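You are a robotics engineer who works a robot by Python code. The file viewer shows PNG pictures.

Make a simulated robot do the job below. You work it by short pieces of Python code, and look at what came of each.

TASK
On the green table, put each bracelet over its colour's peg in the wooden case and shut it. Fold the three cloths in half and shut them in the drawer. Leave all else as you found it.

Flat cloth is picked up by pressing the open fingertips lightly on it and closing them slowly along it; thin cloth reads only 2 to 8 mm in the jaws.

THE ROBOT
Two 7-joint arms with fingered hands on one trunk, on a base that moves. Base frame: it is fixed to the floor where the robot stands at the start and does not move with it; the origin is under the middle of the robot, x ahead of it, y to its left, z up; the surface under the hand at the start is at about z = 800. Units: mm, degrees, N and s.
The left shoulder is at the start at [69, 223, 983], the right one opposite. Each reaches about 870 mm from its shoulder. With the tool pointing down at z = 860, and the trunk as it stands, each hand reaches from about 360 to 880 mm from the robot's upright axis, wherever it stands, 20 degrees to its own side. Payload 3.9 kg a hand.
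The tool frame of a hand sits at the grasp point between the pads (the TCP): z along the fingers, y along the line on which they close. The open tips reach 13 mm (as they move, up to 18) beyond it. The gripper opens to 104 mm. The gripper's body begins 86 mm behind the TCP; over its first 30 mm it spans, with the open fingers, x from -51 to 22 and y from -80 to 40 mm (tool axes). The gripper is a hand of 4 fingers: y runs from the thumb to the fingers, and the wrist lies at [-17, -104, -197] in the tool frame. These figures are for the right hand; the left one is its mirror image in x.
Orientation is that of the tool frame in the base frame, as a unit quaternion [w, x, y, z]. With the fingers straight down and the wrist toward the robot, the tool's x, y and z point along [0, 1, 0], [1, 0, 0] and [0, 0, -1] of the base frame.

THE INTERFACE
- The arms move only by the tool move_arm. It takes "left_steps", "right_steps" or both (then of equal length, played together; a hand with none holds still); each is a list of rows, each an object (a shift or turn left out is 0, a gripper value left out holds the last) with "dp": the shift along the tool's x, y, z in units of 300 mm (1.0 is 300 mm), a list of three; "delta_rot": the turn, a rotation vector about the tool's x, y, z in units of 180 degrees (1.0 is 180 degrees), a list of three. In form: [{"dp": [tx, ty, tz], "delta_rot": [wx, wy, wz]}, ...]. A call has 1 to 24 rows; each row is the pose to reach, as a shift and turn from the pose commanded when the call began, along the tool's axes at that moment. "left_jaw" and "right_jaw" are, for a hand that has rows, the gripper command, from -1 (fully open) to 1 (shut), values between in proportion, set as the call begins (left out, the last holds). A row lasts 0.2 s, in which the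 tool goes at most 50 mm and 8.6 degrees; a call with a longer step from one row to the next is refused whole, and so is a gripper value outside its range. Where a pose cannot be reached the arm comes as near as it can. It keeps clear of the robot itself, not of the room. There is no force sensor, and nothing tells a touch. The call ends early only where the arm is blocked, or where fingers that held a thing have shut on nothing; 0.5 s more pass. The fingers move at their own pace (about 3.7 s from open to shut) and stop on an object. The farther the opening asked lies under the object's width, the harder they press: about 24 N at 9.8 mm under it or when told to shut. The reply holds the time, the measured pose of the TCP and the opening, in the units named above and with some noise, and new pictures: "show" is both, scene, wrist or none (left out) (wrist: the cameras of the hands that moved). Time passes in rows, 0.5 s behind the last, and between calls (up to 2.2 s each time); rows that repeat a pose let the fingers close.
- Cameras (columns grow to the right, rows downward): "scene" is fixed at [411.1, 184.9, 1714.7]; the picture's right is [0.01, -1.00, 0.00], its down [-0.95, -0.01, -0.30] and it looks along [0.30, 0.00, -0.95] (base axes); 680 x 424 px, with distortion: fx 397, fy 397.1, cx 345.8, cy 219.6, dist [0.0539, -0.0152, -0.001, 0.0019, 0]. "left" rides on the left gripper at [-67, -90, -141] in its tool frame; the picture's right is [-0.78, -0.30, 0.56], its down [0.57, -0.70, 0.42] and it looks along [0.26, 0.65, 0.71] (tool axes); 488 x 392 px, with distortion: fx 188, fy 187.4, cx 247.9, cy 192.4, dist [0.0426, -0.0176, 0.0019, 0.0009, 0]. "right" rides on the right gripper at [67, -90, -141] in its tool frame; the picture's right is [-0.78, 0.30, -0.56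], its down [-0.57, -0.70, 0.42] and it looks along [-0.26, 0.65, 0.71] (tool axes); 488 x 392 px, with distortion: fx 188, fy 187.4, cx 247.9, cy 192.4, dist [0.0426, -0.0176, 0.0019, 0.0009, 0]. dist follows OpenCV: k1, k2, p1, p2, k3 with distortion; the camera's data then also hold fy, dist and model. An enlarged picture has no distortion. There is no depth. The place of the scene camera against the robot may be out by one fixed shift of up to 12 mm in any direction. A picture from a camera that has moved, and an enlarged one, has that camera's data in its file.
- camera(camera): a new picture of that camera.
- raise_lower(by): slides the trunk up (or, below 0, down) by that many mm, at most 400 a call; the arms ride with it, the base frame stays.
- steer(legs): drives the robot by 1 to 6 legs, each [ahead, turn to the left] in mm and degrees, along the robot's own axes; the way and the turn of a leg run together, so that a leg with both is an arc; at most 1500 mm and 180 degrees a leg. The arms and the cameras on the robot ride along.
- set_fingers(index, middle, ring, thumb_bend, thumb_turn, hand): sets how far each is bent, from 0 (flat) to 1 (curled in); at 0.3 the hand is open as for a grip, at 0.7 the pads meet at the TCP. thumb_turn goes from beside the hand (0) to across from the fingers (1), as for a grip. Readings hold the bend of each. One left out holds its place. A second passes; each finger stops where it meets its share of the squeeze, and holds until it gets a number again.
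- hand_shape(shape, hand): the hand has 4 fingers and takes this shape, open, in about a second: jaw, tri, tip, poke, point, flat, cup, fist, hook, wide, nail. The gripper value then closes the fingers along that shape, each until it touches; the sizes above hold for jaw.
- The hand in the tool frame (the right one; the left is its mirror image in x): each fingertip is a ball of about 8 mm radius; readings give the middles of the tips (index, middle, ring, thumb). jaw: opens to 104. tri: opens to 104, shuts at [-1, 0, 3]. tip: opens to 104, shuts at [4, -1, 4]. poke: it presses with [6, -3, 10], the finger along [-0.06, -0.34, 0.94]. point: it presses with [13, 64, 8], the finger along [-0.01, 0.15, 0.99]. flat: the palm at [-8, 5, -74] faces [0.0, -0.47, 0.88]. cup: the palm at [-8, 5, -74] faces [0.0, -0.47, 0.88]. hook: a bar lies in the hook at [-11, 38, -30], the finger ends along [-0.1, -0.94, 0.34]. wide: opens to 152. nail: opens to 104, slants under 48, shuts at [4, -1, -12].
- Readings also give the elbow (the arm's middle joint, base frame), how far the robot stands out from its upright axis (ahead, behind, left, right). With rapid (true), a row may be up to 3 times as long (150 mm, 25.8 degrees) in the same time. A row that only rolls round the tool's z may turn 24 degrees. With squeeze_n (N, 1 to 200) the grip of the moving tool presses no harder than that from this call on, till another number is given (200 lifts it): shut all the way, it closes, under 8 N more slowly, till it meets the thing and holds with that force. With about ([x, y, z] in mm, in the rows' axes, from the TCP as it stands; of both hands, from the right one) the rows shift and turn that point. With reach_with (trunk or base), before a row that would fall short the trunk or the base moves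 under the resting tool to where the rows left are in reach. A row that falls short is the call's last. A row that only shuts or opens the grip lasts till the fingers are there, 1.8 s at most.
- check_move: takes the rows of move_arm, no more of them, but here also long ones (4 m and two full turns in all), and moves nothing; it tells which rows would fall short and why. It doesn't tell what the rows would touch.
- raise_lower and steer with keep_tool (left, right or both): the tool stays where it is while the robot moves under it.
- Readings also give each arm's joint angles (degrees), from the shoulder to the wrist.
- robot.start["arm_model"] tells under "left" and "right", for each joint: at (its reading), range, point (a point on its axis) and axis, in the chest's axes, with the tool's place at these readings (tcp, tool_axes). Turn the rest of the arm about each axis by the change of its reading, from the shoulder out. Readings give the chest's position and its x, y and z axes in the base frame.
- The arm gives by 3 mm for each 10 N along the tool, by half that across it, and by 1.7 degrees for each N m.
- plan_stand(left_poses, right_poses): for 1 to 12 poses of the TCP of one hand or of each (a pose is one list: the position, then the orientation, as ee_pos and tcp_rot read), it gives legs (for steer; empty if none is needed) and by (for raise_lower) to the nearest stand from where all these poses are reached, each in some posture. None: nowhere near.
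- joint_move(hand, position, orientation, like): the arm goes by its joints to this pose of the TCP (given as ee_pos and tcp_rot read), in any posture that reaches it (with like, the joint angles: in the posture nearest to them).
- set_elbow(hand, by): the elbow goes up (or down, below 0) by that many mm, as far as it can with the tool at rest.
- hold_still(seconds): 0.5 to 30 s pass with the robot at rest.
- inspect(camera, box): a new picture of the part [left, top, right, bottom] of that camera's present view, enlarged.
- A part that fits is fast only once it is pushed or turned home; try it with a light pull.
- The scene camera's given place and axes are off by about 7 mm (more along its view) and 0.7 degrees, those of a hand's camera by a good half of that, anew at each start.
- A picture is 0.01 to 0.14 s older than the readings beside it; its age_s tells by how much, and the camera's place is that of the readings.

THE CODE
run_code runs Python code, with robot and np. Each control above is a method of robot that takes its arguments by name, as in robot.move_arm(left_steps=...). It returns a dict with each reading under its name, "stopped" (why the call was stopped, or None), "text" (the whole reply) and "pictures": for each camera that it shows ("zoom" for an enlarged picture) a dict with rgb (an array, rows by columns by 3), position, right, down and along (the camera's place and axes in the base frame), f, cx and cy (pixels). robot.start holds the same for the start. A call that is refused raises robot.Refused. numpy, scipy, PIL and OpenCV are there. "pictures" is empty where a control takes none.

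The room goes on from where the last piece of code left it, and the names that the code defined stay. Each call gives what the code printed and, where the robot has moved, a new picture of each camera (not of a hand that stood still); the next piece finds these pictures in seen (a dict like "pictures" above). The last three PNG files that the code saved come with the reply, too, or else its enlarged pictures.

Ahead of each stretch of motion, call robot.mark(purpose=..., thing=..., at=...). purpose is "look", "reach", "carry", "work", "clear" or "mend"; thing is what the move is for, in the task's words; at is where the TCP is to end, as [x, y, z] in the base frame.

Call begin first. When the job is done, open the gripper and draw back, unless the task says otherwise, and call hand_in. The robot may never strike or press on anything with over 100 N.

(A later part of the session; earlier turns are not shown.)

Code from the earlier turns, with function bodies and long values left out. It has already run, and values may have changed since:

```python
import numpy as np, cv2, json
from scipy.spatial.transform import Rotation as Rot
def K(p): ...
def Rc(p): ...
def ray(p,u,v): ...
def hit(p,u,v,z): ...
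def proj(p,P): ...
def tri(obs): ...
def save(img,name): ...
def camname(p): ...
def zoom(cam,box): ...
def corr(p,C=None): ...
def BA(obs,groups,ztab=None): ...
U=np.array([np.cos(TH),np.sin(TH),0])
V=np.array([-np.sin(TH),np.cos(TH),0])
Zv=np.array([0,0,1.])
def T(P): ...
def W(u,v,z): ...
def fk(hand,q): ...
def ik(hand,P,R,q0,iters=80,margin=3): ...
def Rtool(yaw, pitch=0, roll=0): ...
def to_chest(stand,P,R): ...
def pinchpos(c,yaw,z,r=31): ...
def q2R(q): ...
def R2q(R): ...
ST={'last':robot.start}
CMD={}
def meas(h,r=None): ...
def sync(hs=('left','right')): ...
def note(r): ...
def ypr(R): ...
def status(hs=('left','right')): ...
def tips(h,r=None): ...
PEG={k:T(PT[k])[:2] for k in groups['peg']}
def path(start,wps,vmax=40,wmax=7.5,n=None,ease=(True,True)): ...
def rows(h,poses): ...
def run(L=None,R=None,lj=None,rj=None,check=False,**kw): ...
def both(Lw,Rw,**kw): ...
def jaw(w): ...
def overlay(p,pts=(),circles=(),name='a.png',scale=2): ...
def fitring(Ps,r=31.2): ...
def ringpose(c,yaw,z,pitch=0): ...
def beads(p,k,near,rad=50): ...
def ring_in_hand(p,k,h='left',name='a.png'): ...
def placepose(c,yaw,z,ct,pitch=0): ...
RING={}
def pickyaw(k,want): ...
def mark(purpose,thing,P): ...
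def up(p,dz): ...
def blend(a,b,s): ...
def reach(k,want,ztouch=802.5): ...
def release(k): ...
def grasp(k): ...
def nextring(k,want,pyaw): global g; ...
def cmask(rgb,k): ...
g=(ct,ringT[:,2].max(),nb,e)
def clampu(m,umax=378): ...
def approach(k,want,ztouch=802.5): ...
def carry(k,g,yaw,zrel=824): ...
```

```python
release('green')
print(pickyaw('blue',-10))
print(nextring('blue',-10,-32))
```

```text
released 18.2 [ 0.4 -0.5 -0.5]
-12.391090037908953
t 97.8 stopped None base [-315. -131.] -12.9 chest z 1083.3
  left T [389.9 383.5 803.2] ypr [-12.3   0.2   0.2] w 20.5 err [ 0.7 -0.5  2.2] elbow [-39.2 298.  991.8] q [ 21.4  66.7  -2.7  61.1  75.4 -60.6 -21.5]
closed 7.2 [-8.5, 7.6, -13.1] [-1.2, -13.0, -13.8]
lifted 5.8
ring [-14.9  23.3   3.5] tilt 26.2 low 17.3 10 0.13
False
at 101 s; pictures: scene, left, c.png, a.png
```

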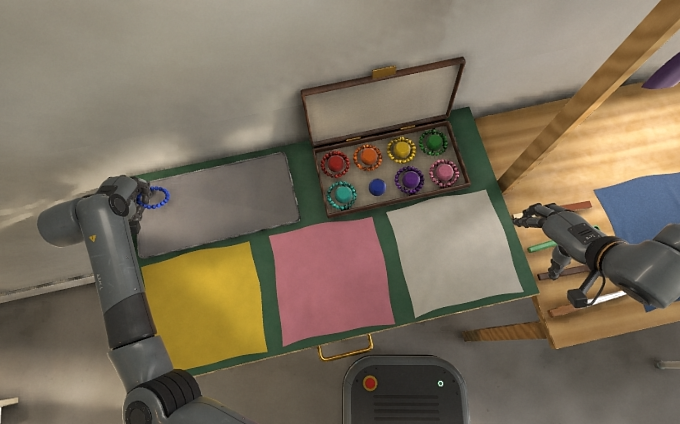

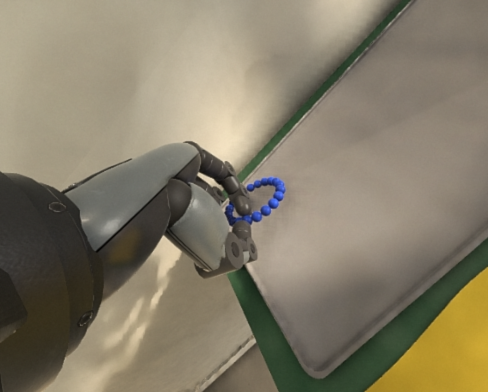

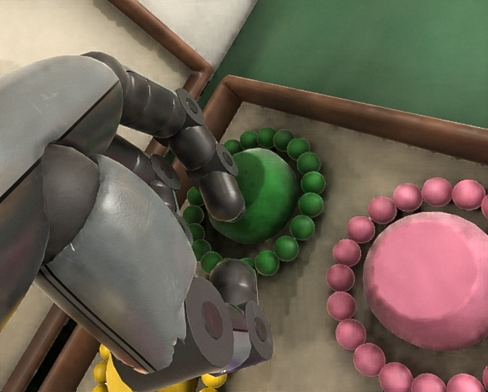

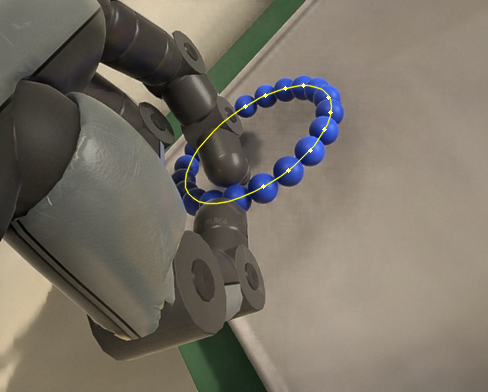

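```python
k='blue'; ct=g[0]; a=CMD['left']; p=placepose(PEG[k],-32,824,ct*1.03); hi=875
m1=blend(a,p,0.2); m1[0][2]=hi; m2=blend(a,p,0.85); m2[0][2]=hi
L=path(a,[m1,m2,up(p,38)],vmax=34)
mark('carry','blue bracelet',p[0]); r=run(L); status(['left'])
z=zoom('left',[180,150,320,290])
ct,nt,ringT,nb,e=ring_in_hand(z,'blue'); print('ring',ct,'tilt',np.degrees(np.arccos(nt[2])).round(1),'low',ringT[:,2].max().round(1),nb,round(e,2))
```

```text
t 104.2 stopped None base [-315. -131.] -12.9 chest z 1083.2
  left T [ 311.9 -132.   861. ] ypr [-31.9  -0.2   0.1] w 4.5 err [ 0.8 -0.7 -1. ] elbow [ 30.4 202.1 947.8] q [ 38.7  47.6 -35.6 112.3  43.4 -76.9  34.8]
ring [-14.6  23.8   2.8] tilt 25.7 low 16.4 5 0.06
at 104 s; pictures: scene, left, a.png
```

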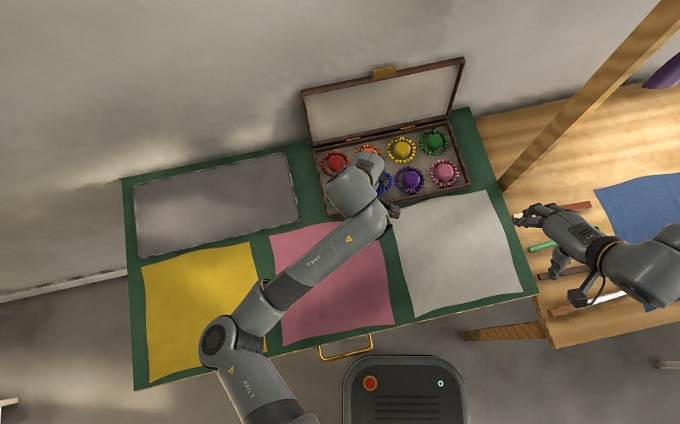

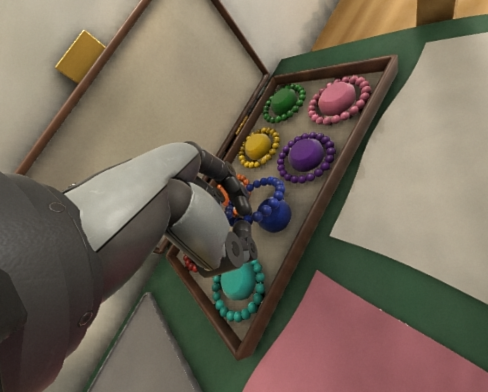

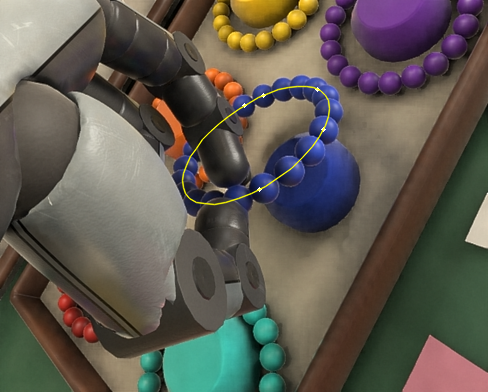

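```python
p=up(p,1.5)
r=run(path(CMD['left'],[p],vmax=12)); status(['left'])
z=zoom('left',[170,120,330,280]); save(z['rgb'],'b.png')
release('blue')
zt1=zoom('left',[20,0,180,130]); save(zt1['rgb'],'a.png')
```

```text
t 105.4 stopped None base [-315. -131.] -12.8 chest z 1083.2
  left T [ 311.3 -131.6  824.3] ypr [-31.9  -0.2  -0. ] w 4.3 err [ 0.1 -0.5 -1.2] elbow [ 20.2 203.4 935. ] q [ 35.5  46.7 -37.6 110.8  39.9 -72.7  34.6]
released 19.4 [ 0.1 -0.6 -0.9]
at 107 s; pictures: scene, left, b.png, c.png, a.png
```

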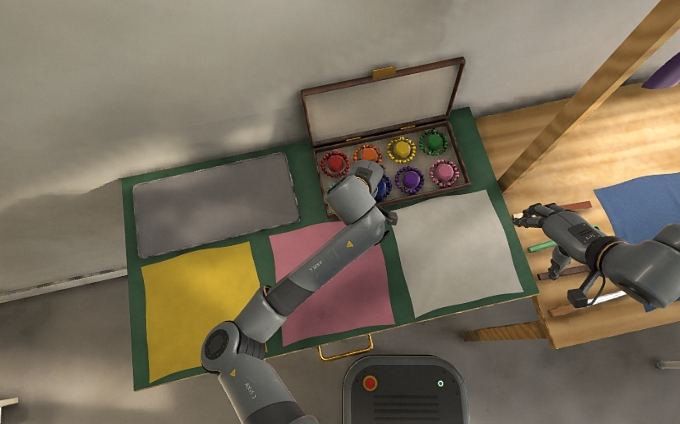

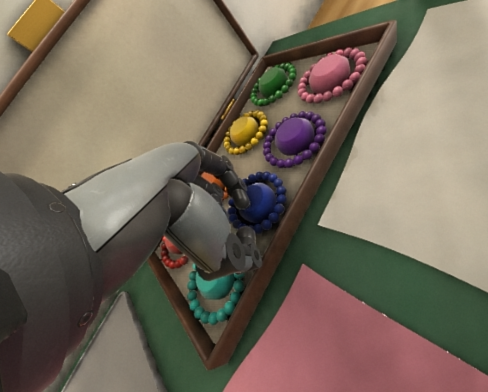

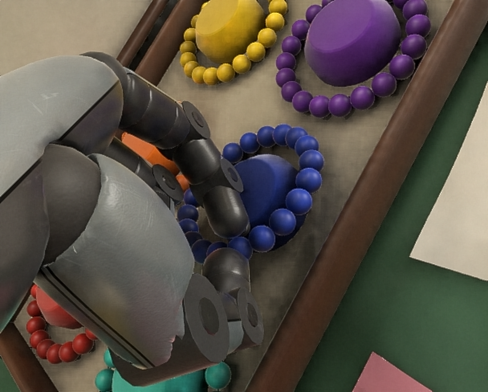

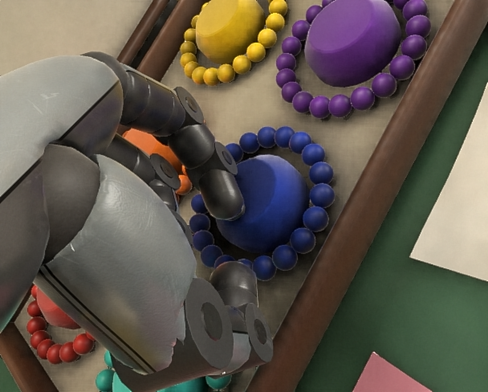

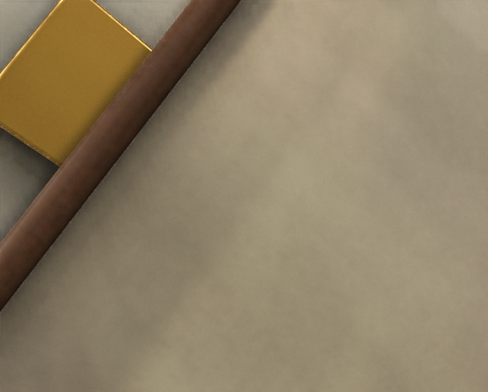

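```python
zt2=zoom('left',[0,0,100,80]); save(zt2['rgb'],'a.png')
zt3=zoom('scene',[360,55,410,95]); save(zt3['rgb'],'b.png')
zt4=zoom('scene',[0,230,140,320]); save(zt4['rgb'],'c.png')
zt5=zoom('right',[180,0,360,140]); 
```

```text
at 107 s; pictures: a.png, b.png, c.png
```

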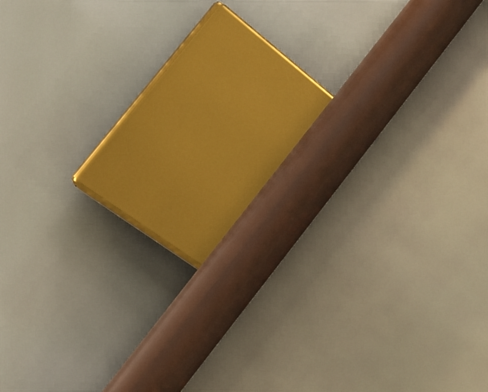

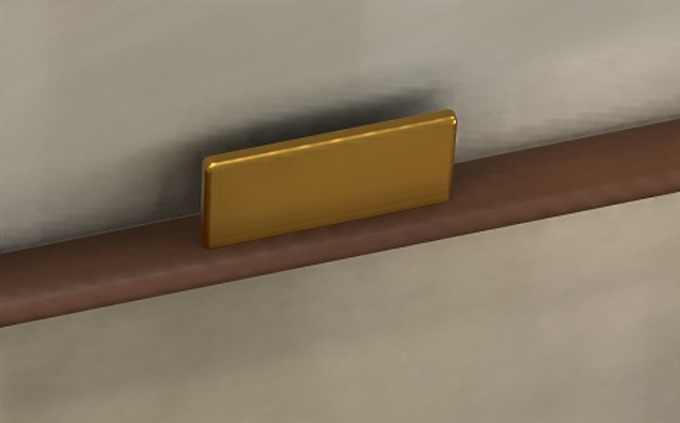

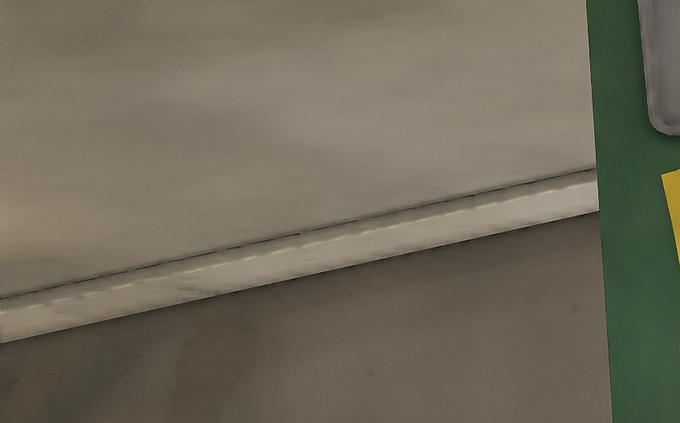

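```python
a,b=corr(zt2),corr(zt3)
for n,o in dict(tabTL=[(a,75,181),(b,207,167)],tabTR=[(a,220,4),(b,456,119)]).items():
    X,e=tri(o); print(n,T(X),e)
# tab's root: scene rays meet the planes v of the top corners
for (u,v),vv in (((208,248),-175),((450,201),-222)):
    o,r_=ray(b,u,v); print([T(o+r_*(z_-o[2])/r_[2]) for z_ in (1000,1003,1006)])
q=corr(zt4)
print('floor line',T(hit(q,598,211,0)),T(hit(q,2,343,0)))
for z_ in (60,80,100,120): print(z_,T(hit(q,596,168,z_)),T(hit(q,2,298,z_)),'front',T(hit(q,597,181,z_)))
print('lid back edge',T(hit(b,100,233,1002)),T(hit(b,100,305,1003)),T(hit(b,600,135,1002)),T(hit(b,600,208,1003)))
```

```text
tabTL [ 488.3 -172.  1025.8] [1.6, 1.6]
tabTR [ 488.2 -220.4 1026.2] [1.9, 1.9]
[array([ 489.2, -175.6, 1000. ]), array([ 487. , -174.9, 1003. ]), array([ 484.9, -174.1, 1006. ])]
[array([ 489.1, -224.5, 1000. ]), array([ 486.9, -223.6, 1003. ]), array([ 484.7, -222.6, 1006. ])]
floor line [481.4 850.    0. ] [ 480.4 1376.8    0. ]
60 [502.8 819.3  60. ] [ 502.4 1329.5   60. ] front [490.8 819.1  60. ]
80 [496.4 809.3  80. ] [ 496.  1313.2   80. ] front [484.6 809.1  80. ]
100 [490.  799.2 100. ] [ 489.7 1297.   100. ] front [478.4 799.  100. ]
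120 [483.7 789.2 120. ] [ 483.3 1280.7  120. ] front [472.2 789.  120. ]
lid back edge [ 495.9 -155.4 1002. ] [ 479.1 -151.3 1003. ] [ 495.9 -256.6 1002. ] [ 478.7 -251.7 1003. ]
at 107 s; pictures: none, as the robot has not moved
```

```python
def Rlid(dip,skew=8.5):
    d=np.radians(dip); z_=U*np.cos(d)-Zv*np.sin(d); y_=-V; x_=np.cross(y_,z_)
    # the line thumb->index is (-sin skew, cos skew) in the tool; turn the tool so that this line lies along -V
    return np.stack([x_,y_,z_],1)@Rot.from_euler('z',-skew,degrees=True).as_matrix()
print(Rlid(25)@np.array([-np.sin(np.radians(8.5)),np.cos(np.radians(8.5)),0]),-V)
HINGE=np.array([455.7,828.0]); VT=-197.5
MID=np.array([-5.,-1.5,5.])
def lidpose(ang,dip,rad=192,back=0):
    a=np.radians(ang); Pp=W(HINGE[0]-rad*np.cos(a),VT,HINGE[1]+rad*np.sin(a)); R=Rlid(dip)
    return (Pp-R@(MID+[0,0,back]),R)
a=CMD['left']; pre=lidpose(100,25,back=75)
m1=up(a,35); m2=blend(a,pre,0.55); m2[0][:]=W(355,-165,955)
L=path(a,[m1,m2,pre],vmax=40); print(len(L),T(pre[0]))
arc=[lidpose(100,25)]+[lidpose(an,25+(100-an)*0.25) for an in np.linspace(90,1,8)]
r=robot.check_move(left_steps=rows('left',L[::2]+[L[-1]]+arc)); print(r['text'])
q_=ST['last']['left_joint angles']; r0=ST['last']; Rch=np.array(r0['chest axes']).T; Pch=np.array(r0['chest position'])
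for P,R in L[::3]+arc:
    q_,e=ik('left',Rch.T@(P-Pch),Rch.T@R,q_); print(T(P),q_,round(e,1),T(Rch@fk('left',q_)[2][3]+Pch))
```

```text
[ 0.2 -1.  -0. ] [ 0.2 -1.  -0. ]
15 [ 418.7 -198.2 1055.6]
every row is in reach
left fingertips at the last pose, as now bent (base frame): [[724.0, 44.0, 843.0], [710.0, 64.0, 880.0], [717.0, 73.0, 898.0], [717.0, 81.0, 846.0]]
[ 311.3 -131.1  845.9] [ 37.   47.4 -36.2 112.   42.  -74.9  34.4] 0.0 [ 24.8 203.9 942.2]
[ 319.4 -138.1  901.6] [ 42.3  49.  -35.9 114.4  42.  -77.1  30.1] 0.0 [ 40.5 200.9 964.3]
[ 342.4 -156.3  935.3] [ 45.6  50.9 -41.4 115.7  31.9 -68.3  17.9] 0.1 [ 47.5 201.8 978.7]
[ 368.8 -173.2  979.3] [ 49.5  52.6 -44.6 114.3  26.5 -58.7   5.7] 0.1 [ 55.4 201.6 996.3]
[ 403.1 -190.8 1032.7] [ 55.2  54.  -47.1 109.3  26.1 -47.1  -8.2] 0.2 [  66.2  197.1 1020.2]
[ 486.7 -198.2 1023.9] [ 61.4  48.8 -52.3  89.6  30.4 -31.5 -20.5] 0.0 [  84.   164.2 1029.5]
[ 453.7 -198.2 1026.9] [ 59.9  51.9 -51.1  97.6  31.1 -36.8 -17.6] 0.0 [  77.7  179.9 1031. ]
[ 411.8 -198.2 1022.3] [ 57.4  54.9 -49.8 106.7  31.3 -42.5 -13.7] 0.0 [  69.1  196.6 1029.6]
[ 372.  -198.2 1008.5] [ 54.3  57.  -49.  114.4  30.8 -47.   -9.8] 0.0 [  60.   209.9 1024.4]
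[ 336.2 -198.2  986.1] [ 50.8  58.1 -48.9 120.5  29.3 -50.1  -6.2] 0.0 [  50.7  220.2 1015.2]
[ 306.3 -198.2  956.4] [ 46.9  58.4 -49.6 124.8  27.  -51.9  -3.1] 0.0 [  41.   227.5 1002.5]
[ 283.7 -198.2  920.6] [ 42.9  57.9 -51.1 126.9  24.1 -52.2  -0.8] 0.0 [ 30.9 231.9 987.1]
[ 269.5 -198.2  880.7] [ 39.1  56.7 -53.1 126.6  21.4 -50.9   0.5] 0.0 [ 21.1 233.6 970.9]
[ 264.4 -198.2  838.5] [ 36.2  55.  -55.1 123.8  19.8 -48.3   0.9] 0.0 [ 13.1 232.  955.8]
at 107 s; pictures: scene
```

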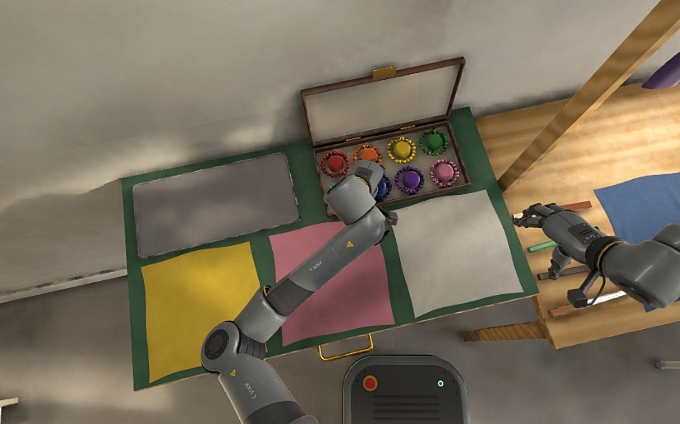

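```python
pre=lidpose(100,25,back=70); L=path(a,[m1,m2,pre],vmax=40)
mark('reach','wooden case lid',lidpose(100,25)[0])
r=run(L); 
r=note(robot.hand_shape(shape='tip',hand='left'))
p=lidpose(100,25,back=22)
r=run(path(CMD['left'],[p],n=6),lj=jaw(64),squeeze_n=8); status(['left']); print(r['left_fingertips']); tp=tips('left'); print(T(tp))
z=zoom('left',[170,130,350,330]); zl7=z
tab=[W(488.3,-172,1026),W(488.3,-220.4,1026),W(485,-174,1005),W(485,-222.5,1005)]
overlay(z,[(tp[0],8),(tp[3],8)]+[(t,0.5) for t in tab])
zs7=zoom('scene',[340,45,430,115]); overlay(zs7,[(tp[0],8),(tp[3],8)]+[(t,0.5) for t in tab],name='b.png',scale=1)
```

```text
t 112.9 stopped None base [-315. -131.] -12.9 chest z 1083.5
  left T [ 467.6 -198.8 1032.3] ypr [-70.7  17.3  63.4] w 65.7 err [ 1.  -0.4 -0.9] elbow [  81.   173.  1028.9] q [ 60.3  50.3 -51.   94.5  29.3 -34.7 -18.8]
[[-10.2, 39.3, 3.6], [11.8, -3.3, -46.0], [29.9, -6.9, -54.3], [-0.2, -40.5, 2.9]]
[[ 469.1 -239.2 1026.9]
 [ 430.8 -193.9 1062. ]
 [ 430.7 -187.6 1081.3]
 [ 467.6 -158.8 1025.5]]
at 113 s; pictures: scene, left, a.png, b.png
```

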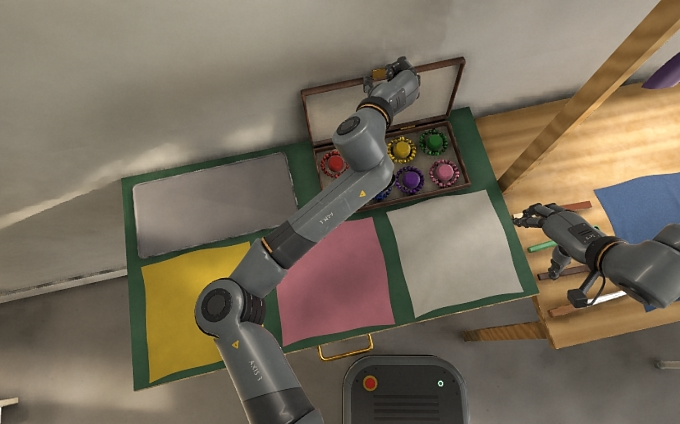

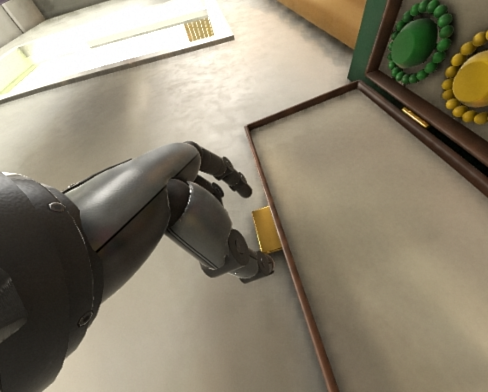

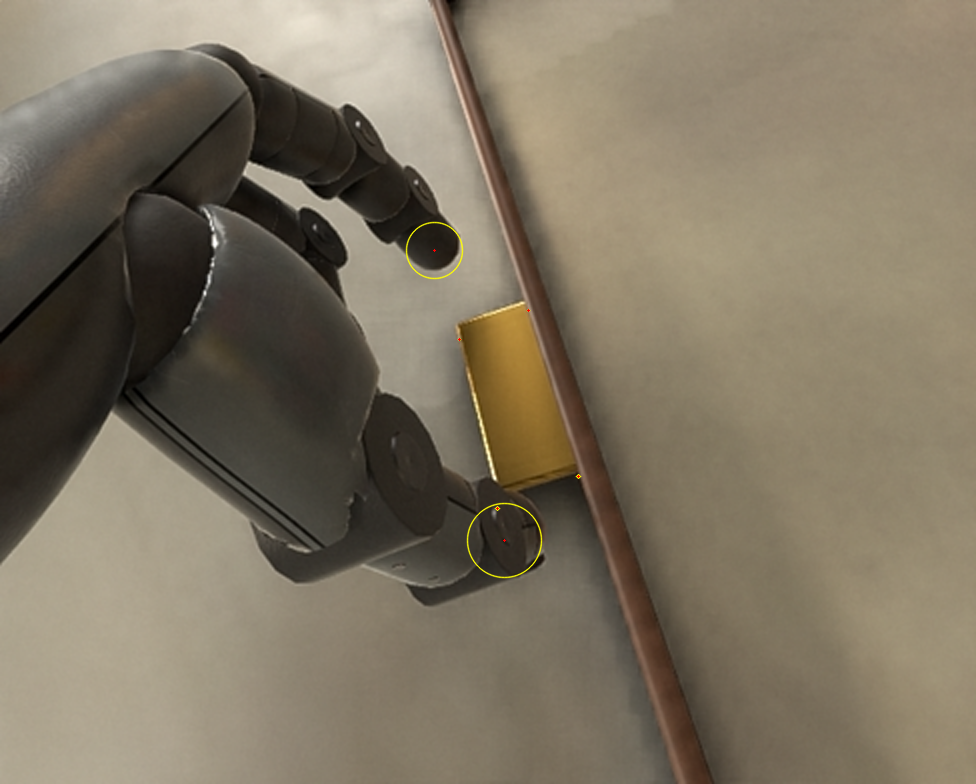

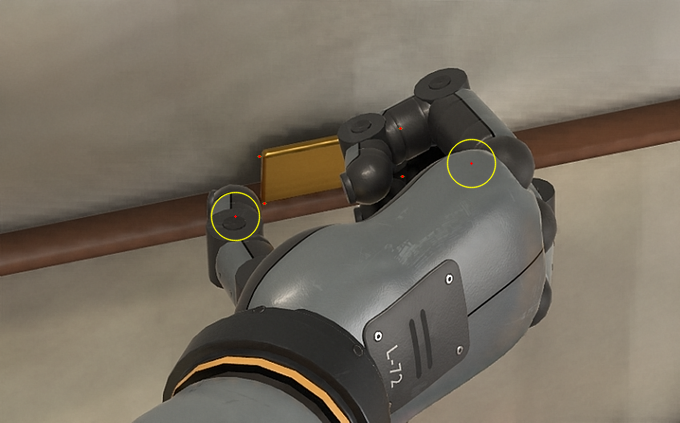

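```python
c7=corr(zl7); a_,b_=corr(zt2),corr(zt3); s7=corr(zs7)
for n,o in dict(TL=[(c7,497/2-.25,484/2-.25),(a_,75,181),(b_,207,167)],TR=[(c7,458/2-.25,325/2-.25),(a_,220,4),(b_,456,119)]).items():
    for sub in ([0,1],[0,2],[0,1,2]):
        X,e=tri([o[i] for i in sub]); print(n,sub,T(X),e)
# where the scene and hand cameras put the thumb's joint, against the readings
X,e=tri([(c7,510/2,530/2),(s7,234,222)]); print('thumb-ish',T(X),e)
# tab width tells the depth: rays of both top corners
o1,r1=ray(c7,497/2-.25,484/2-.25);o2,r2=ray(c7,458/2-.25,325/2-.25)
for u_ in (484,488,492,496):
    A_=o1+r1*(u_-T(o1)[0])/(r1@U);B_=o2+r2*(u_-T(o2)[0])/(r2@U); print(u_,T(A_),T(B_),np.linalg.norm(A_-B_))
print(T(hit(b_,205,167,1026)),T(hit(b_,457,119,1026)))
```

```text
TL [0, 1] [ 466.4 -169.2 1022.8] [1.8, 1.8]
TL [0, 2] [ 488.5 -175.7 1024.6] [1.9, 1.9]
TL [0, 1, 2] [ 487.4 -173.7 1025.3] [3.6, 3.3, 1.0]
TR [0, 1] [ 472.  -214.7 1023.9] [1.2, 1.2]
TR [0, 2] [ 487.7 -223.5 1025.4] [1.1, 1.1]
TR [0, 1, 2] [ 487.1 -221.4 1025.9] [2.6, 3.1, 1.1]
thumb-ish [ 466.5 -159.2 1023.6] [0.9, 0.9]
484 [ 484.  -176.3 1024.5] [ 484.  -222.5 1025.2] 46.24793425529466
488 [ 488.  -177.6 1024.6] [ 488.  -224.9 1025.3] 47.26406008497466
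492 [ 492.  -179.  1024.7] [ 492.  -227.2 1025.4] 48.280185914654666
496 [ 496.  -180.3 1024.8] [ 496.  -229.6 1025.5] 49.29631174433466
[ 488.2 -173.2 1026. ] [ 487.9 -222.5 1026. ]
at 113 s; pictures: none, as the robot has not moved
```

```python
VT=-198.8; MID=np.array([-5.,-0.8,4.2])
p=lidpose(100,25)
r=run(path(CMD['left'],[p],vmax=9)); status(['left']); print(T(tips('left')))
e=(meas('left')[0]-p[0])@U
if e>-2.5:
    r=run([p]*4,lj=1,squeeze_n=8); status(['left']); print(r['left_fingertips']); 
tp=tips('left'); print(T(tp))
z=zoom('left',[170,130,350,330]); overlay(z,[(tp[0],8),(tp[3],8)])
z=zoom('scene',[340,45,430,115]); overlay(z,[(tp[0],8),(tp[3],8)],name='b.png',scale=1)
```

```text
t 114.0 stopped None base [-315.1 -131. ] -12.9 chest z 1083.6
  left T [ 484.2 -200.6 1024.5] ypr [-70.7  17.8  63.5] w 64.6 err [-2.8 -2.4  1.1] elbow [  83.8  163.  1029.1] q [ 61.4  48.6 -52.2  89.6  30.9 -31.6 -21. ]
[[ 486.  -239.8 1019.3]
 [ 447.3 -195.3 1054.2]
 [ 447.2 -189.  1073.4]
 [ 484.4 -160.5 1017.6]]
[[ 486.  -239.8 1019.3]
 [ 447.3 -195.3 1054.2]
 [ 447.2 -189.  1073.4]
 [ 484.4 -160.5 1017.6]]
at 114 s; pictures: scene, left, a.png, b.png
```

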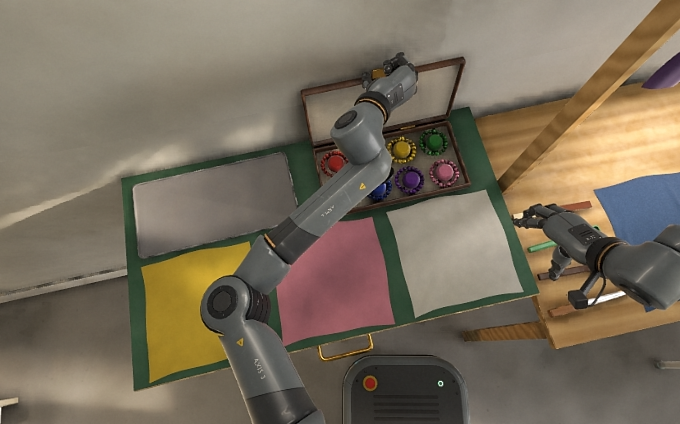

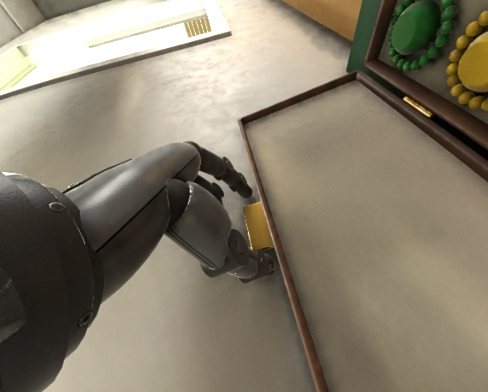

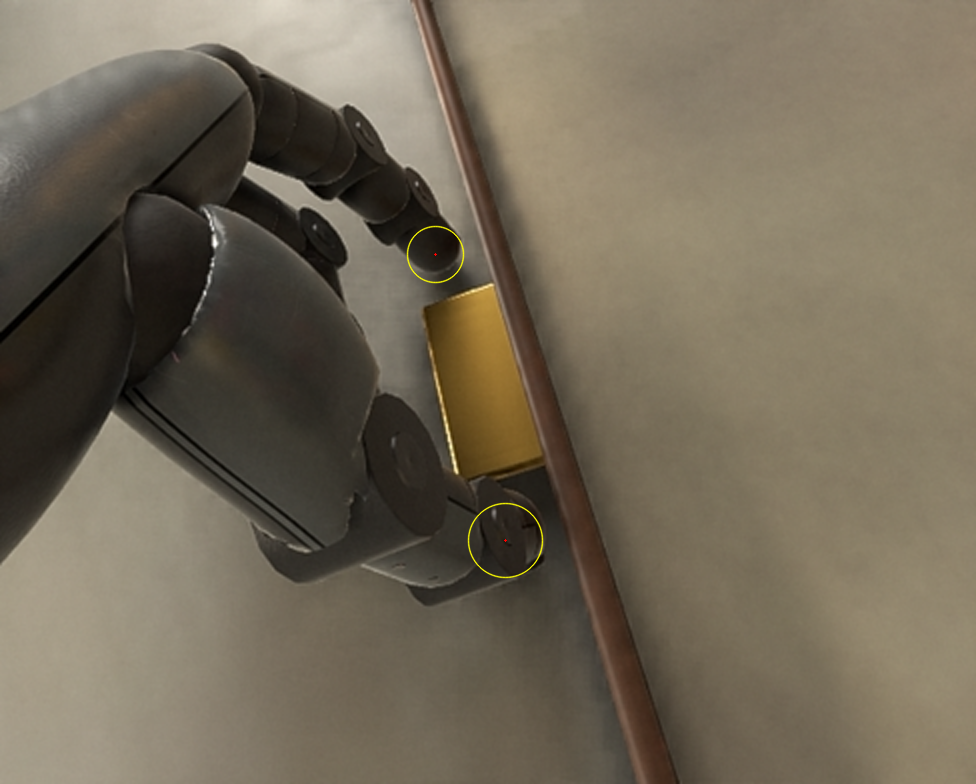

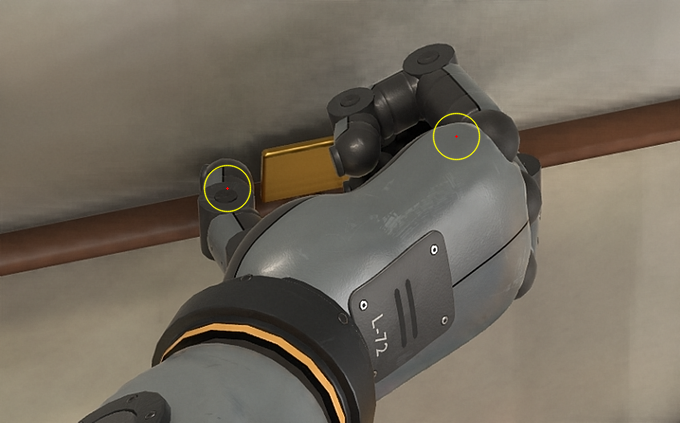

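```python
p=(p[0]-3.2*U+0.3*V,p[1])
r=run([p]*7,lj=1,squeeze_n=8); status(['left']); print(r['left_fingertips']); 
tp=tips('left'); print(T(tp))
z=zoom('left',[200,160,320,300]); overlay(z,[(tp[0],8),(tp[3],8)])
z=zoom('scene',[340,45,430,115]); overlay(z,[(tp[0],8),(tp[3],8)],name='b.png',scale=1)
```

```text
t 115.8 stopped None base [-315. -131.] -12.9 chest z 1083.4
  left T [ 483.4 -200.1 1022.7] ypr [-70.7  17.3  63.4] w 43.9 err [-0.4 -1.7 -0.7] elbow [  84.   164.2 1026.9] q [ 61.   48.6 -51.9  90.1  30.1 -32.1 -20.4]
[[-9.0, 27.1, 3.4], [12.0, -2.4, -50.6], [30.4, -6.6, -58.1], [-0.1, -33.4, 3.1]]
[[ 484.5 -228.2 1016.8]
 [ 442.6 -196.  1054.7]
 [ 443.3 -189.1 1073.8]
 [ 484.1 -167.1 1016.8]]
at 116 s; pictures: scene, left, a.png, b.png
```

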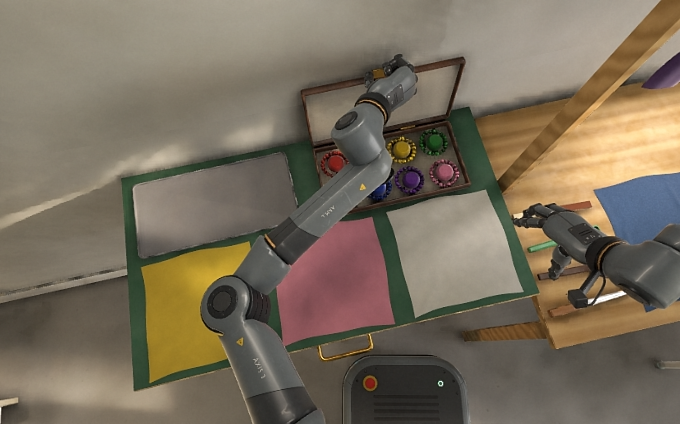

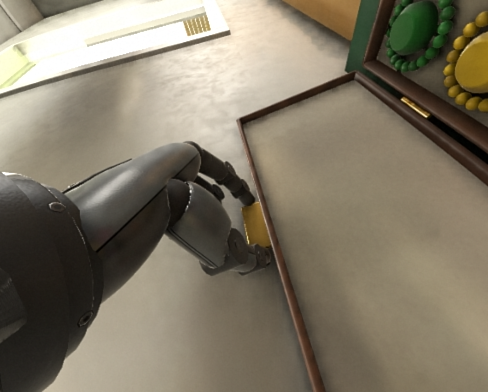

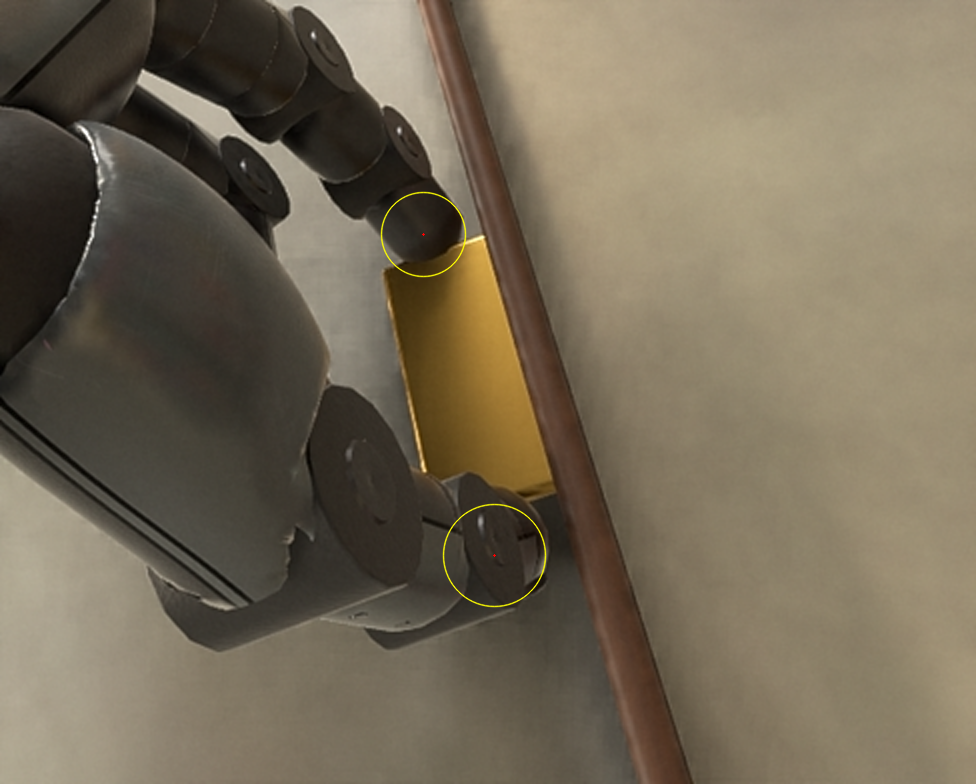

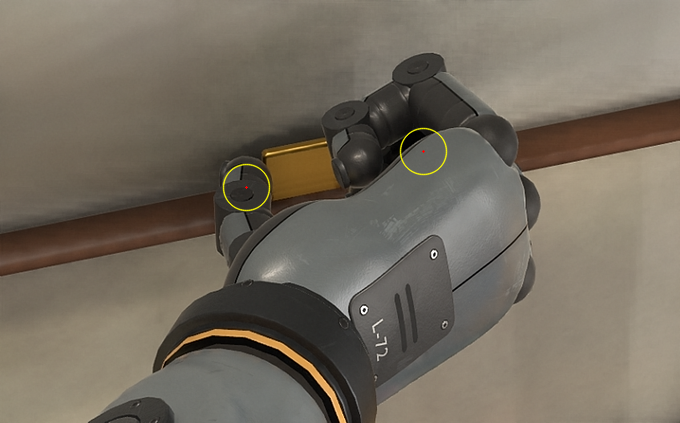

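```python
VT=-199.3
def lp(an): return lidpose(an,25+max(0,(99-an))*0.24,rad=191.5)
L=[lp(an) for an in (98,96,93,89.5,86.5,85)]
mark('work','wooden case lid',lp(1)[0])
r=run(L); status(['left']); print(r['left_fingertips']); tp=tips('left'); print(T(tp))
z=zoom('left',[200,160,320,300]); overlay(z,[(tp[0],8),(tp[3],8)])
```

```text
STOPPED stopped in row 6 (left hand): the held thing left the tool; the commanded pose is now the measured one
t 117.5 stopped stopped in row 6 (left hand): the held thing left the tool; the commanded pose is now the measured one base [-315. -131.] -12.8 chest z 1083.4
  left T [ 439.  -199.9 1024.6] ypr [-72.5  15.3  60.7] w 22.9 err [0. 0. 0.] elbow [  74.3  184.8 1026.8] q [ 58.4  52.3 -50.2 100.8  30.2 -39.  -16.5]
[[-7.6, 15.4, 3.9], [11.0, -3.3, -49.6], [29.7, -6.3, -56.8], [0.1, -20.9, 3.3]]
[[ 439.9 -216.2 1018.1]
 [ 400.2 -195.  1057.2]
 [ 402.4 -189.3 1076.5]
 [ 440.5 -179.2 1020.4]]
at 118 s; pictures: scene, left, a.png
```

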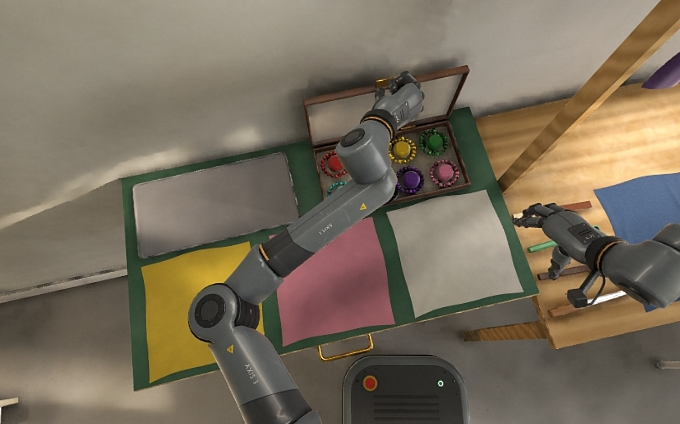

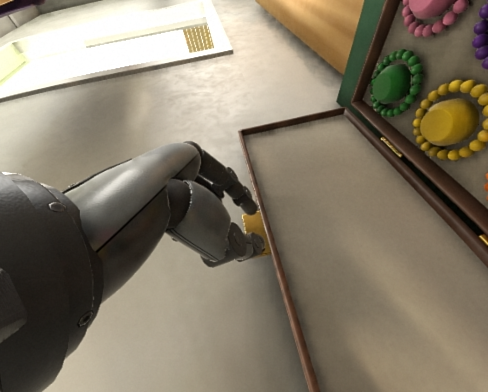

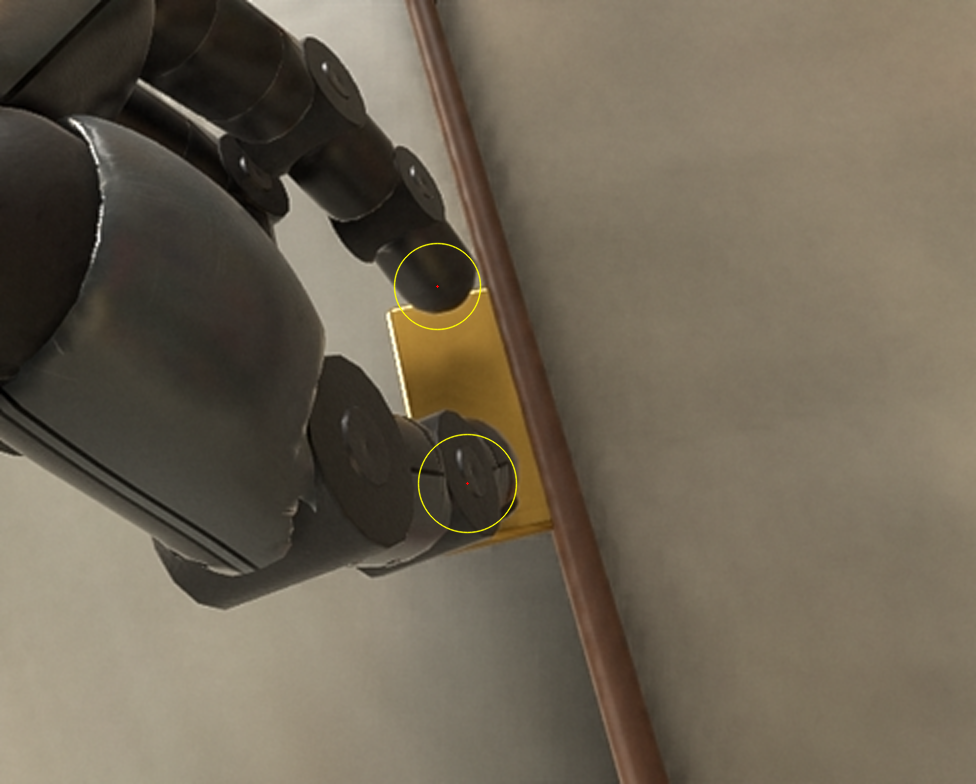

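```python
zA=zoom('left',[200,100,380,280]); save(zA['rgb'],'a.png')
zB=zoom('scene',[290,50,490,150]); save(zB['rgb'],'b.png')
zC=zoom('right',[150,0,380,170]); save(zC['rgb'],'c.png')
q=corr(z); o,r_=ray(q,388/2-.25,313/2-.25)
for vv in (-223,-225): print(T(o+r_*(vv-T(o)[1])/(r_@V)))
```

```text
[ 457.5 -223.  1028.4]
[ 461.  -225.  1028.6]
at 118 s; pictures: a.png, b.png, c.png
```

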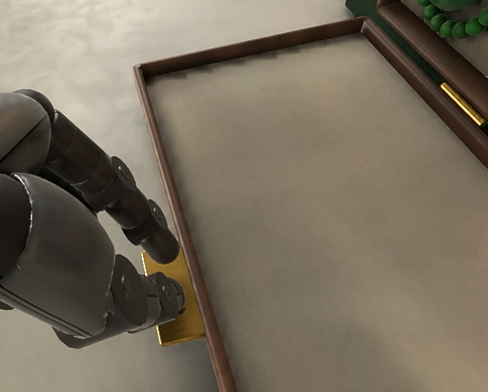

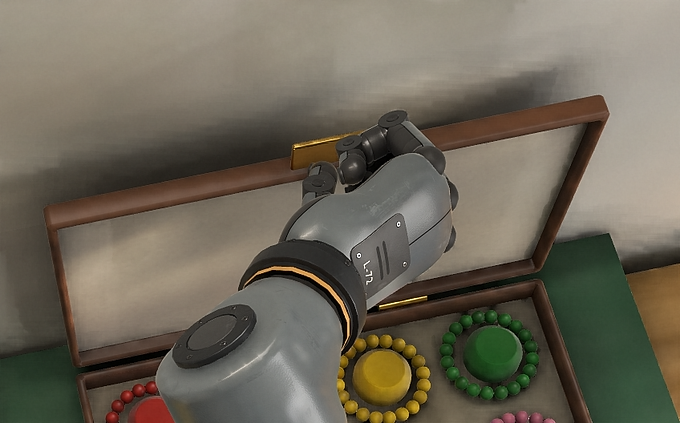

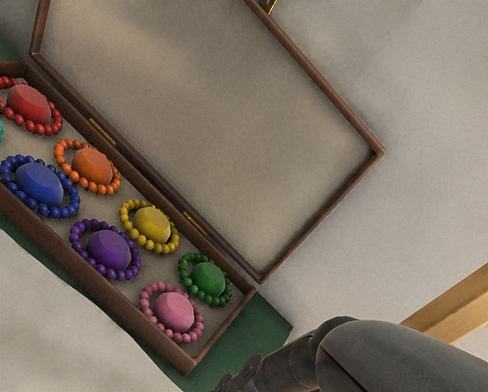

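```python
q=corr(zB)
print('tab top-left front',T(hit(q,294,149,1028.5)),'root',T(hit(q,292,170,1006)))
print('lid TR front',T(hit(q,607,117,1005.5)),'back',T(hit(q,600,95,1005.5)),'TL',T(hit(q,48,226,1005.5)),T(hit(q,46,206,1005.5)))
print('lidTR tri',T(tri([(q,607,117),(corr(zA),135,67),(corr(zC),383,152)])[0]))
print('case FR',T(hit(q,541,281,824)),'hingeR',T(hit(q,403,301,826.3)))
```

```text
tab top-left front [ 459.2 -173.8 1028.5] root [ 461.  -174.5 1006. ]
lid TR front [ 454.7 -371.2 1005.5] back [ 471.  -372.  1005.5] TL [ 456.2  -23.7 1005.5] [ 470.   -25.2 1005.5]
lidTR tri [ 453.  -370.3 1006.3]
case FR [ 451.8 -373.5  824. ] hingeR [ 457.3 -269.3  826.3]
at 118 s; pictures: none, as the robot has not moved
```

```python
HINGE=np.array([455.7,827.5])
def lid2w(an,rho,n,v=-198):
    a=np.radians(an); return W(HINGE[0]-rho*np.cos(a)+n*np.sin(a),v,HINGE[1]+rho*np.sin(a)+n*np.cos(a))
def cage(an,pitch,rho=190,n=15,d=28,yaw=0):
    R=Rtool(yaw,pitch); idx=np.array([-7.5,d/2-1.5,4.2]); return (lid2w(an,rho,n,-202)-R@idx,R)
start=cage(90,20,193,20,34)
a=CMD['left']; above=up(start,32); above=(above[0]-6*U,above[1])
m=blend(a,above,0.5); m[0][:]=W(425,-198,1048)
L=path(a,[m,above],vmax=30)+[blend(above,start,s) for s in (0.35,0.7,0.92,1)]
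def pit(an): return np.interp(an,[0,20,45,70,90],[52,44,31,22,20])
arc=[cage(an,pit(an)) for an in (88,75,60,45,30,15,0)]
print(len(L)); r=robot.check_move(left_steps=rows('left',L+arc)); print(r['text'])
q_=ST['last']['left_joint angles']
for P,R in L[::3]+arc:
    q_,e=ik('left',Rch.T@(P-Pch),Rch.T@R,q_); pts=fk('left',q_)[2]; print(T(P),q_,round(e,1),T(Rch@pts[3]+Pch),T(Rch@pts[5]+Pch))
```

```text
16
every row is in reach
left fingertips at the last pose, as now bent (base frame): [[731.0, 61.0, 840.0], [682.0, 69.0, 861.0], [669.0, 86.0, 863.0], [716.0, 66.0, 823.0]]
[ 435.7 -199.5 1028. ] [ 57.5  50.8 -48.4 101.3  27.4 -42.1 -11.8] 0.0 [  74.8  179.8 1020. ] [ 260.1  -99.  1122.4]
[ 426.1 -198.2 1043.5] [ 56.3  41.9 -41.9 100.7  17.  -58.9   9.9] 0.0 [ 80.5 144.7 996.2] [ 240.6 -127.4 1145.5]
[ 426.6 -197.7 1049.1] [ 58.5  33.2 -37.8  95.4  11.4 -73.2  28.1] 0.0 [ 87.6 101.8 988.8] [ 242.2 -154.8 1167.3]
[ 443.3 -195.5 1051. ] [ 63.2  25.4 -33.2  84.3   9.4 -82.9  44.2] 0.0 [ 94.   57.4 998.4] [ 270.6 -173.4 1190.7]
[ 455.8 -194.5 1039.9] [ 64.8  22.6 -31.6  78.2   9.  -84.4  50.9] 0.0 [  94.6   41.7 1002. ] [ 290.4 -177.7 1188.9]
[ 459.7 -194.5 1019.1] [ 62.9  22.4 -32.4  77.8   8.  -82.4  51.9] 0.0 [ 91.3  44.3 992.5] [ 294.3 -177.7 1168.1]
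[ 450.9 -194.5 1017.5] [ 61.6  22.7 -32.4  80.4   7.3 -83.6  52.3] 0.2 [ 89.2  47.9 986.6] [ 284.9 -177.6 1166. ]
[ 407.8 -194.5 1014.2] [ 56.3  23.4 -33.   91.9   4.  -89.3  54.3] 0.0 [ 79.   61.6 963. ] [ 238.6 -177.7 1158.8]
[ 360.6 -194.5  997.9] [ 48.9  24.6 -36.3 103.9  -3.1 -92.3  58. ] 0.1 [ 60.3  80.4 931.6] [ 181.4 -177.7 1130.1]
[ 319.1 -194.5  969.6] [ 41.2  26.2 -42.2 112.4 -13.2 -91.9  63. ] 0.1 [ 35.5 102.  902. ] [ 128.3 -177.6 1084.3]
[ 286.3 -194.5  930.9] [ 33.4  29.  -50.3 116.  -27.6 -87.9  71.1] 0.2 [  5.8 128.3 877.8] [  81.6 -177.6 1018.7]
[ 264.4 -194.5  885.1] [ 27.4  31.3 -57.7 113.6 -42.1 -83.6  81.4] 0.2 [-20.3 148.6 863. ] [  50.2 -177.6  946.6]
[ 254.7 -194.5  835.2] [ 24.   32.  -63.2 106.3 -54.2 -80.7  92.9] 0.2 [-37.1 157.4 854.5] [  35.3 -177.6  874. ]
at 118 s; pictures: scene, left
```

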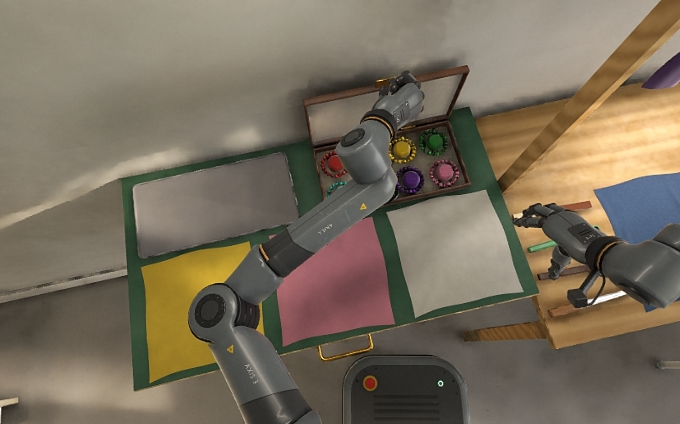

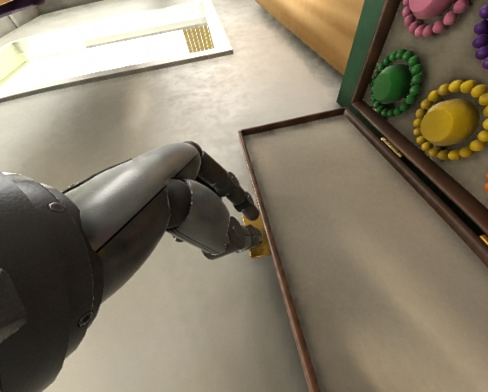

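```python
mark('mend','wooden case lid',start[0])
r=run(L,lj=jaw(19),squeeze_n=10); status(['left']); print(r['left_fingertips']); tp=tips('left'); print(T(tp))
z=zoom('left',[190,140,330,290]); overlay(z,[(tp[0],8),(tp[3],8)])
```

```text
t 121.7 stopped None base [-315. -131.] -12.9 chest z 1083.3
  left T [ 459.5 -194.  1018.7] ypr [-0.1 19.7  0. ] w 15.1 err [-0.3  0.5 -0.4] elbow [ 92.2  47.4 993.8] q [ 63.1  23.1 -33.   78.    8.9 -82.4  52.3]
[[-8.2, 17.1, 4.4], [10.9, -3.1, -46.3], [29.9, -6.7, -53.2], [-0.2, -18.8, 3.4]]
[[ 477.1 -202.2 1020.3]
 [ 441.  -183.  1061.2]
 [ 435.3 -164.  1066.5]
 [ 443.  -194.1 1009.1]]
at 122 s; pictures: scene, left, a.png
```

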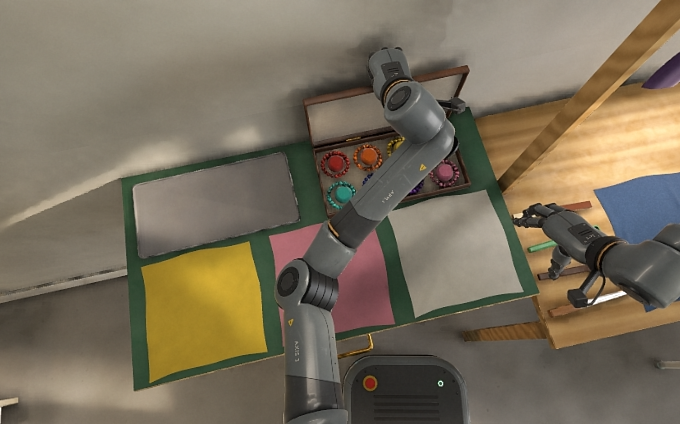

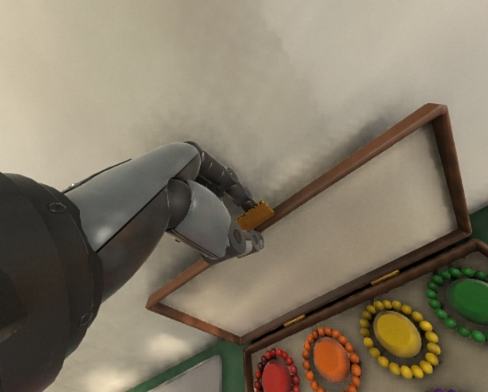

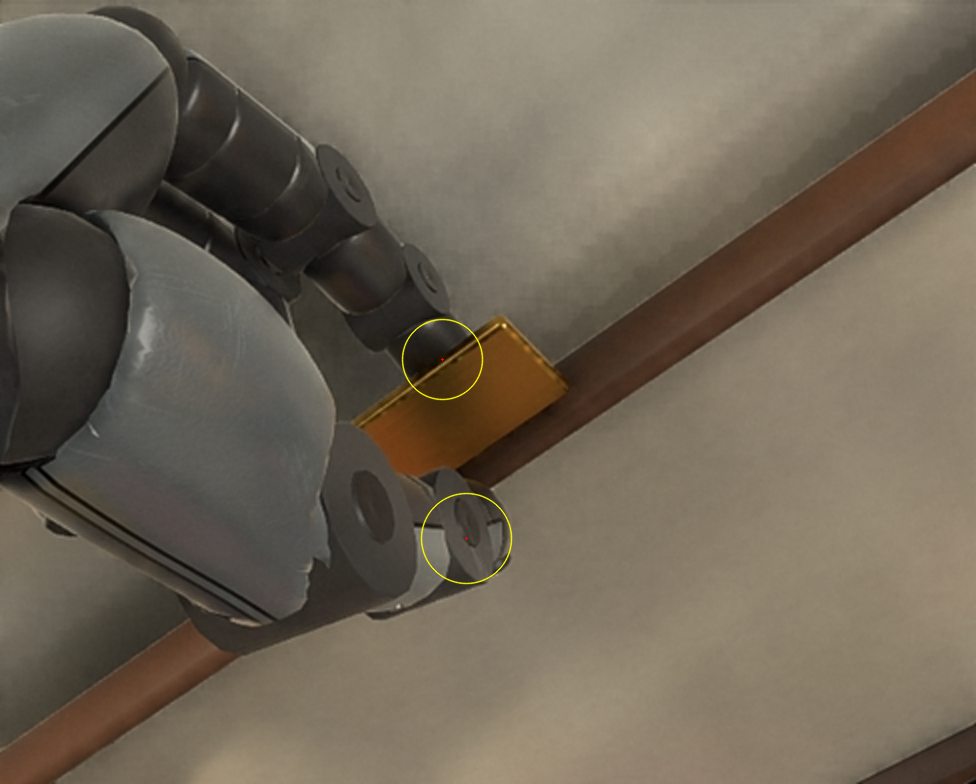

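```python
def pit(an): return np.interp(an,[0,20,45,70,90],[44,38,29,22,20])
L=[cage(an,pit(an),rho=190,n=np.interp(an,[80,90],[15,18]),d=31) for an in (88,84,78,71,64,57,50,44,40)]
mark('work','wooden case lid',cage(0,44)[0])
r=run(L,lj=jaw(14)); status(['left']); print(r['left_fingertips']); tp=tips('left'); print(T(tp))
z=zoom('left',[190,140,330,290]); overlay(z,[(tp[0],8),(tp[3],8)]+[(lid2w(40,201,4,v),0.6) for v in (-174,-223)])
zC=zoom('right',[60,0,330,190]); overlay(zC,[(tp[0],8),(tp[3],8),(lid2w(40,178,0,-372),1)],name='b.png')
```

```text
t 124.0 stopped None base [-315. -131.] -12.9 chest z 1083.8
  left T [ 305.5 -194.2  957.2] ypr [-0.2 30.8  0.1] w 16.2 err [-0.2  0.3 -0.4] elbow [ 29.2 108.9 897. ] q [ 39.4  27.  -44.1 114.5 -14.4 -92.6  64.5]
[[-9.1, 14.0, 4.3], [10.9, -3.1, -46.3], [29.9, -6.7, -53.2], [0.3, -16.2, 3.4]]
[[ 319.7 -203.3  960.7]
 [ 279.1 -183.3  995.4]
 [ 272.6 -164.3  999.5]
 [ 293.3 -193.9  946. ]]
at 124 s; pictures: scene, left, a.png, b.png
```

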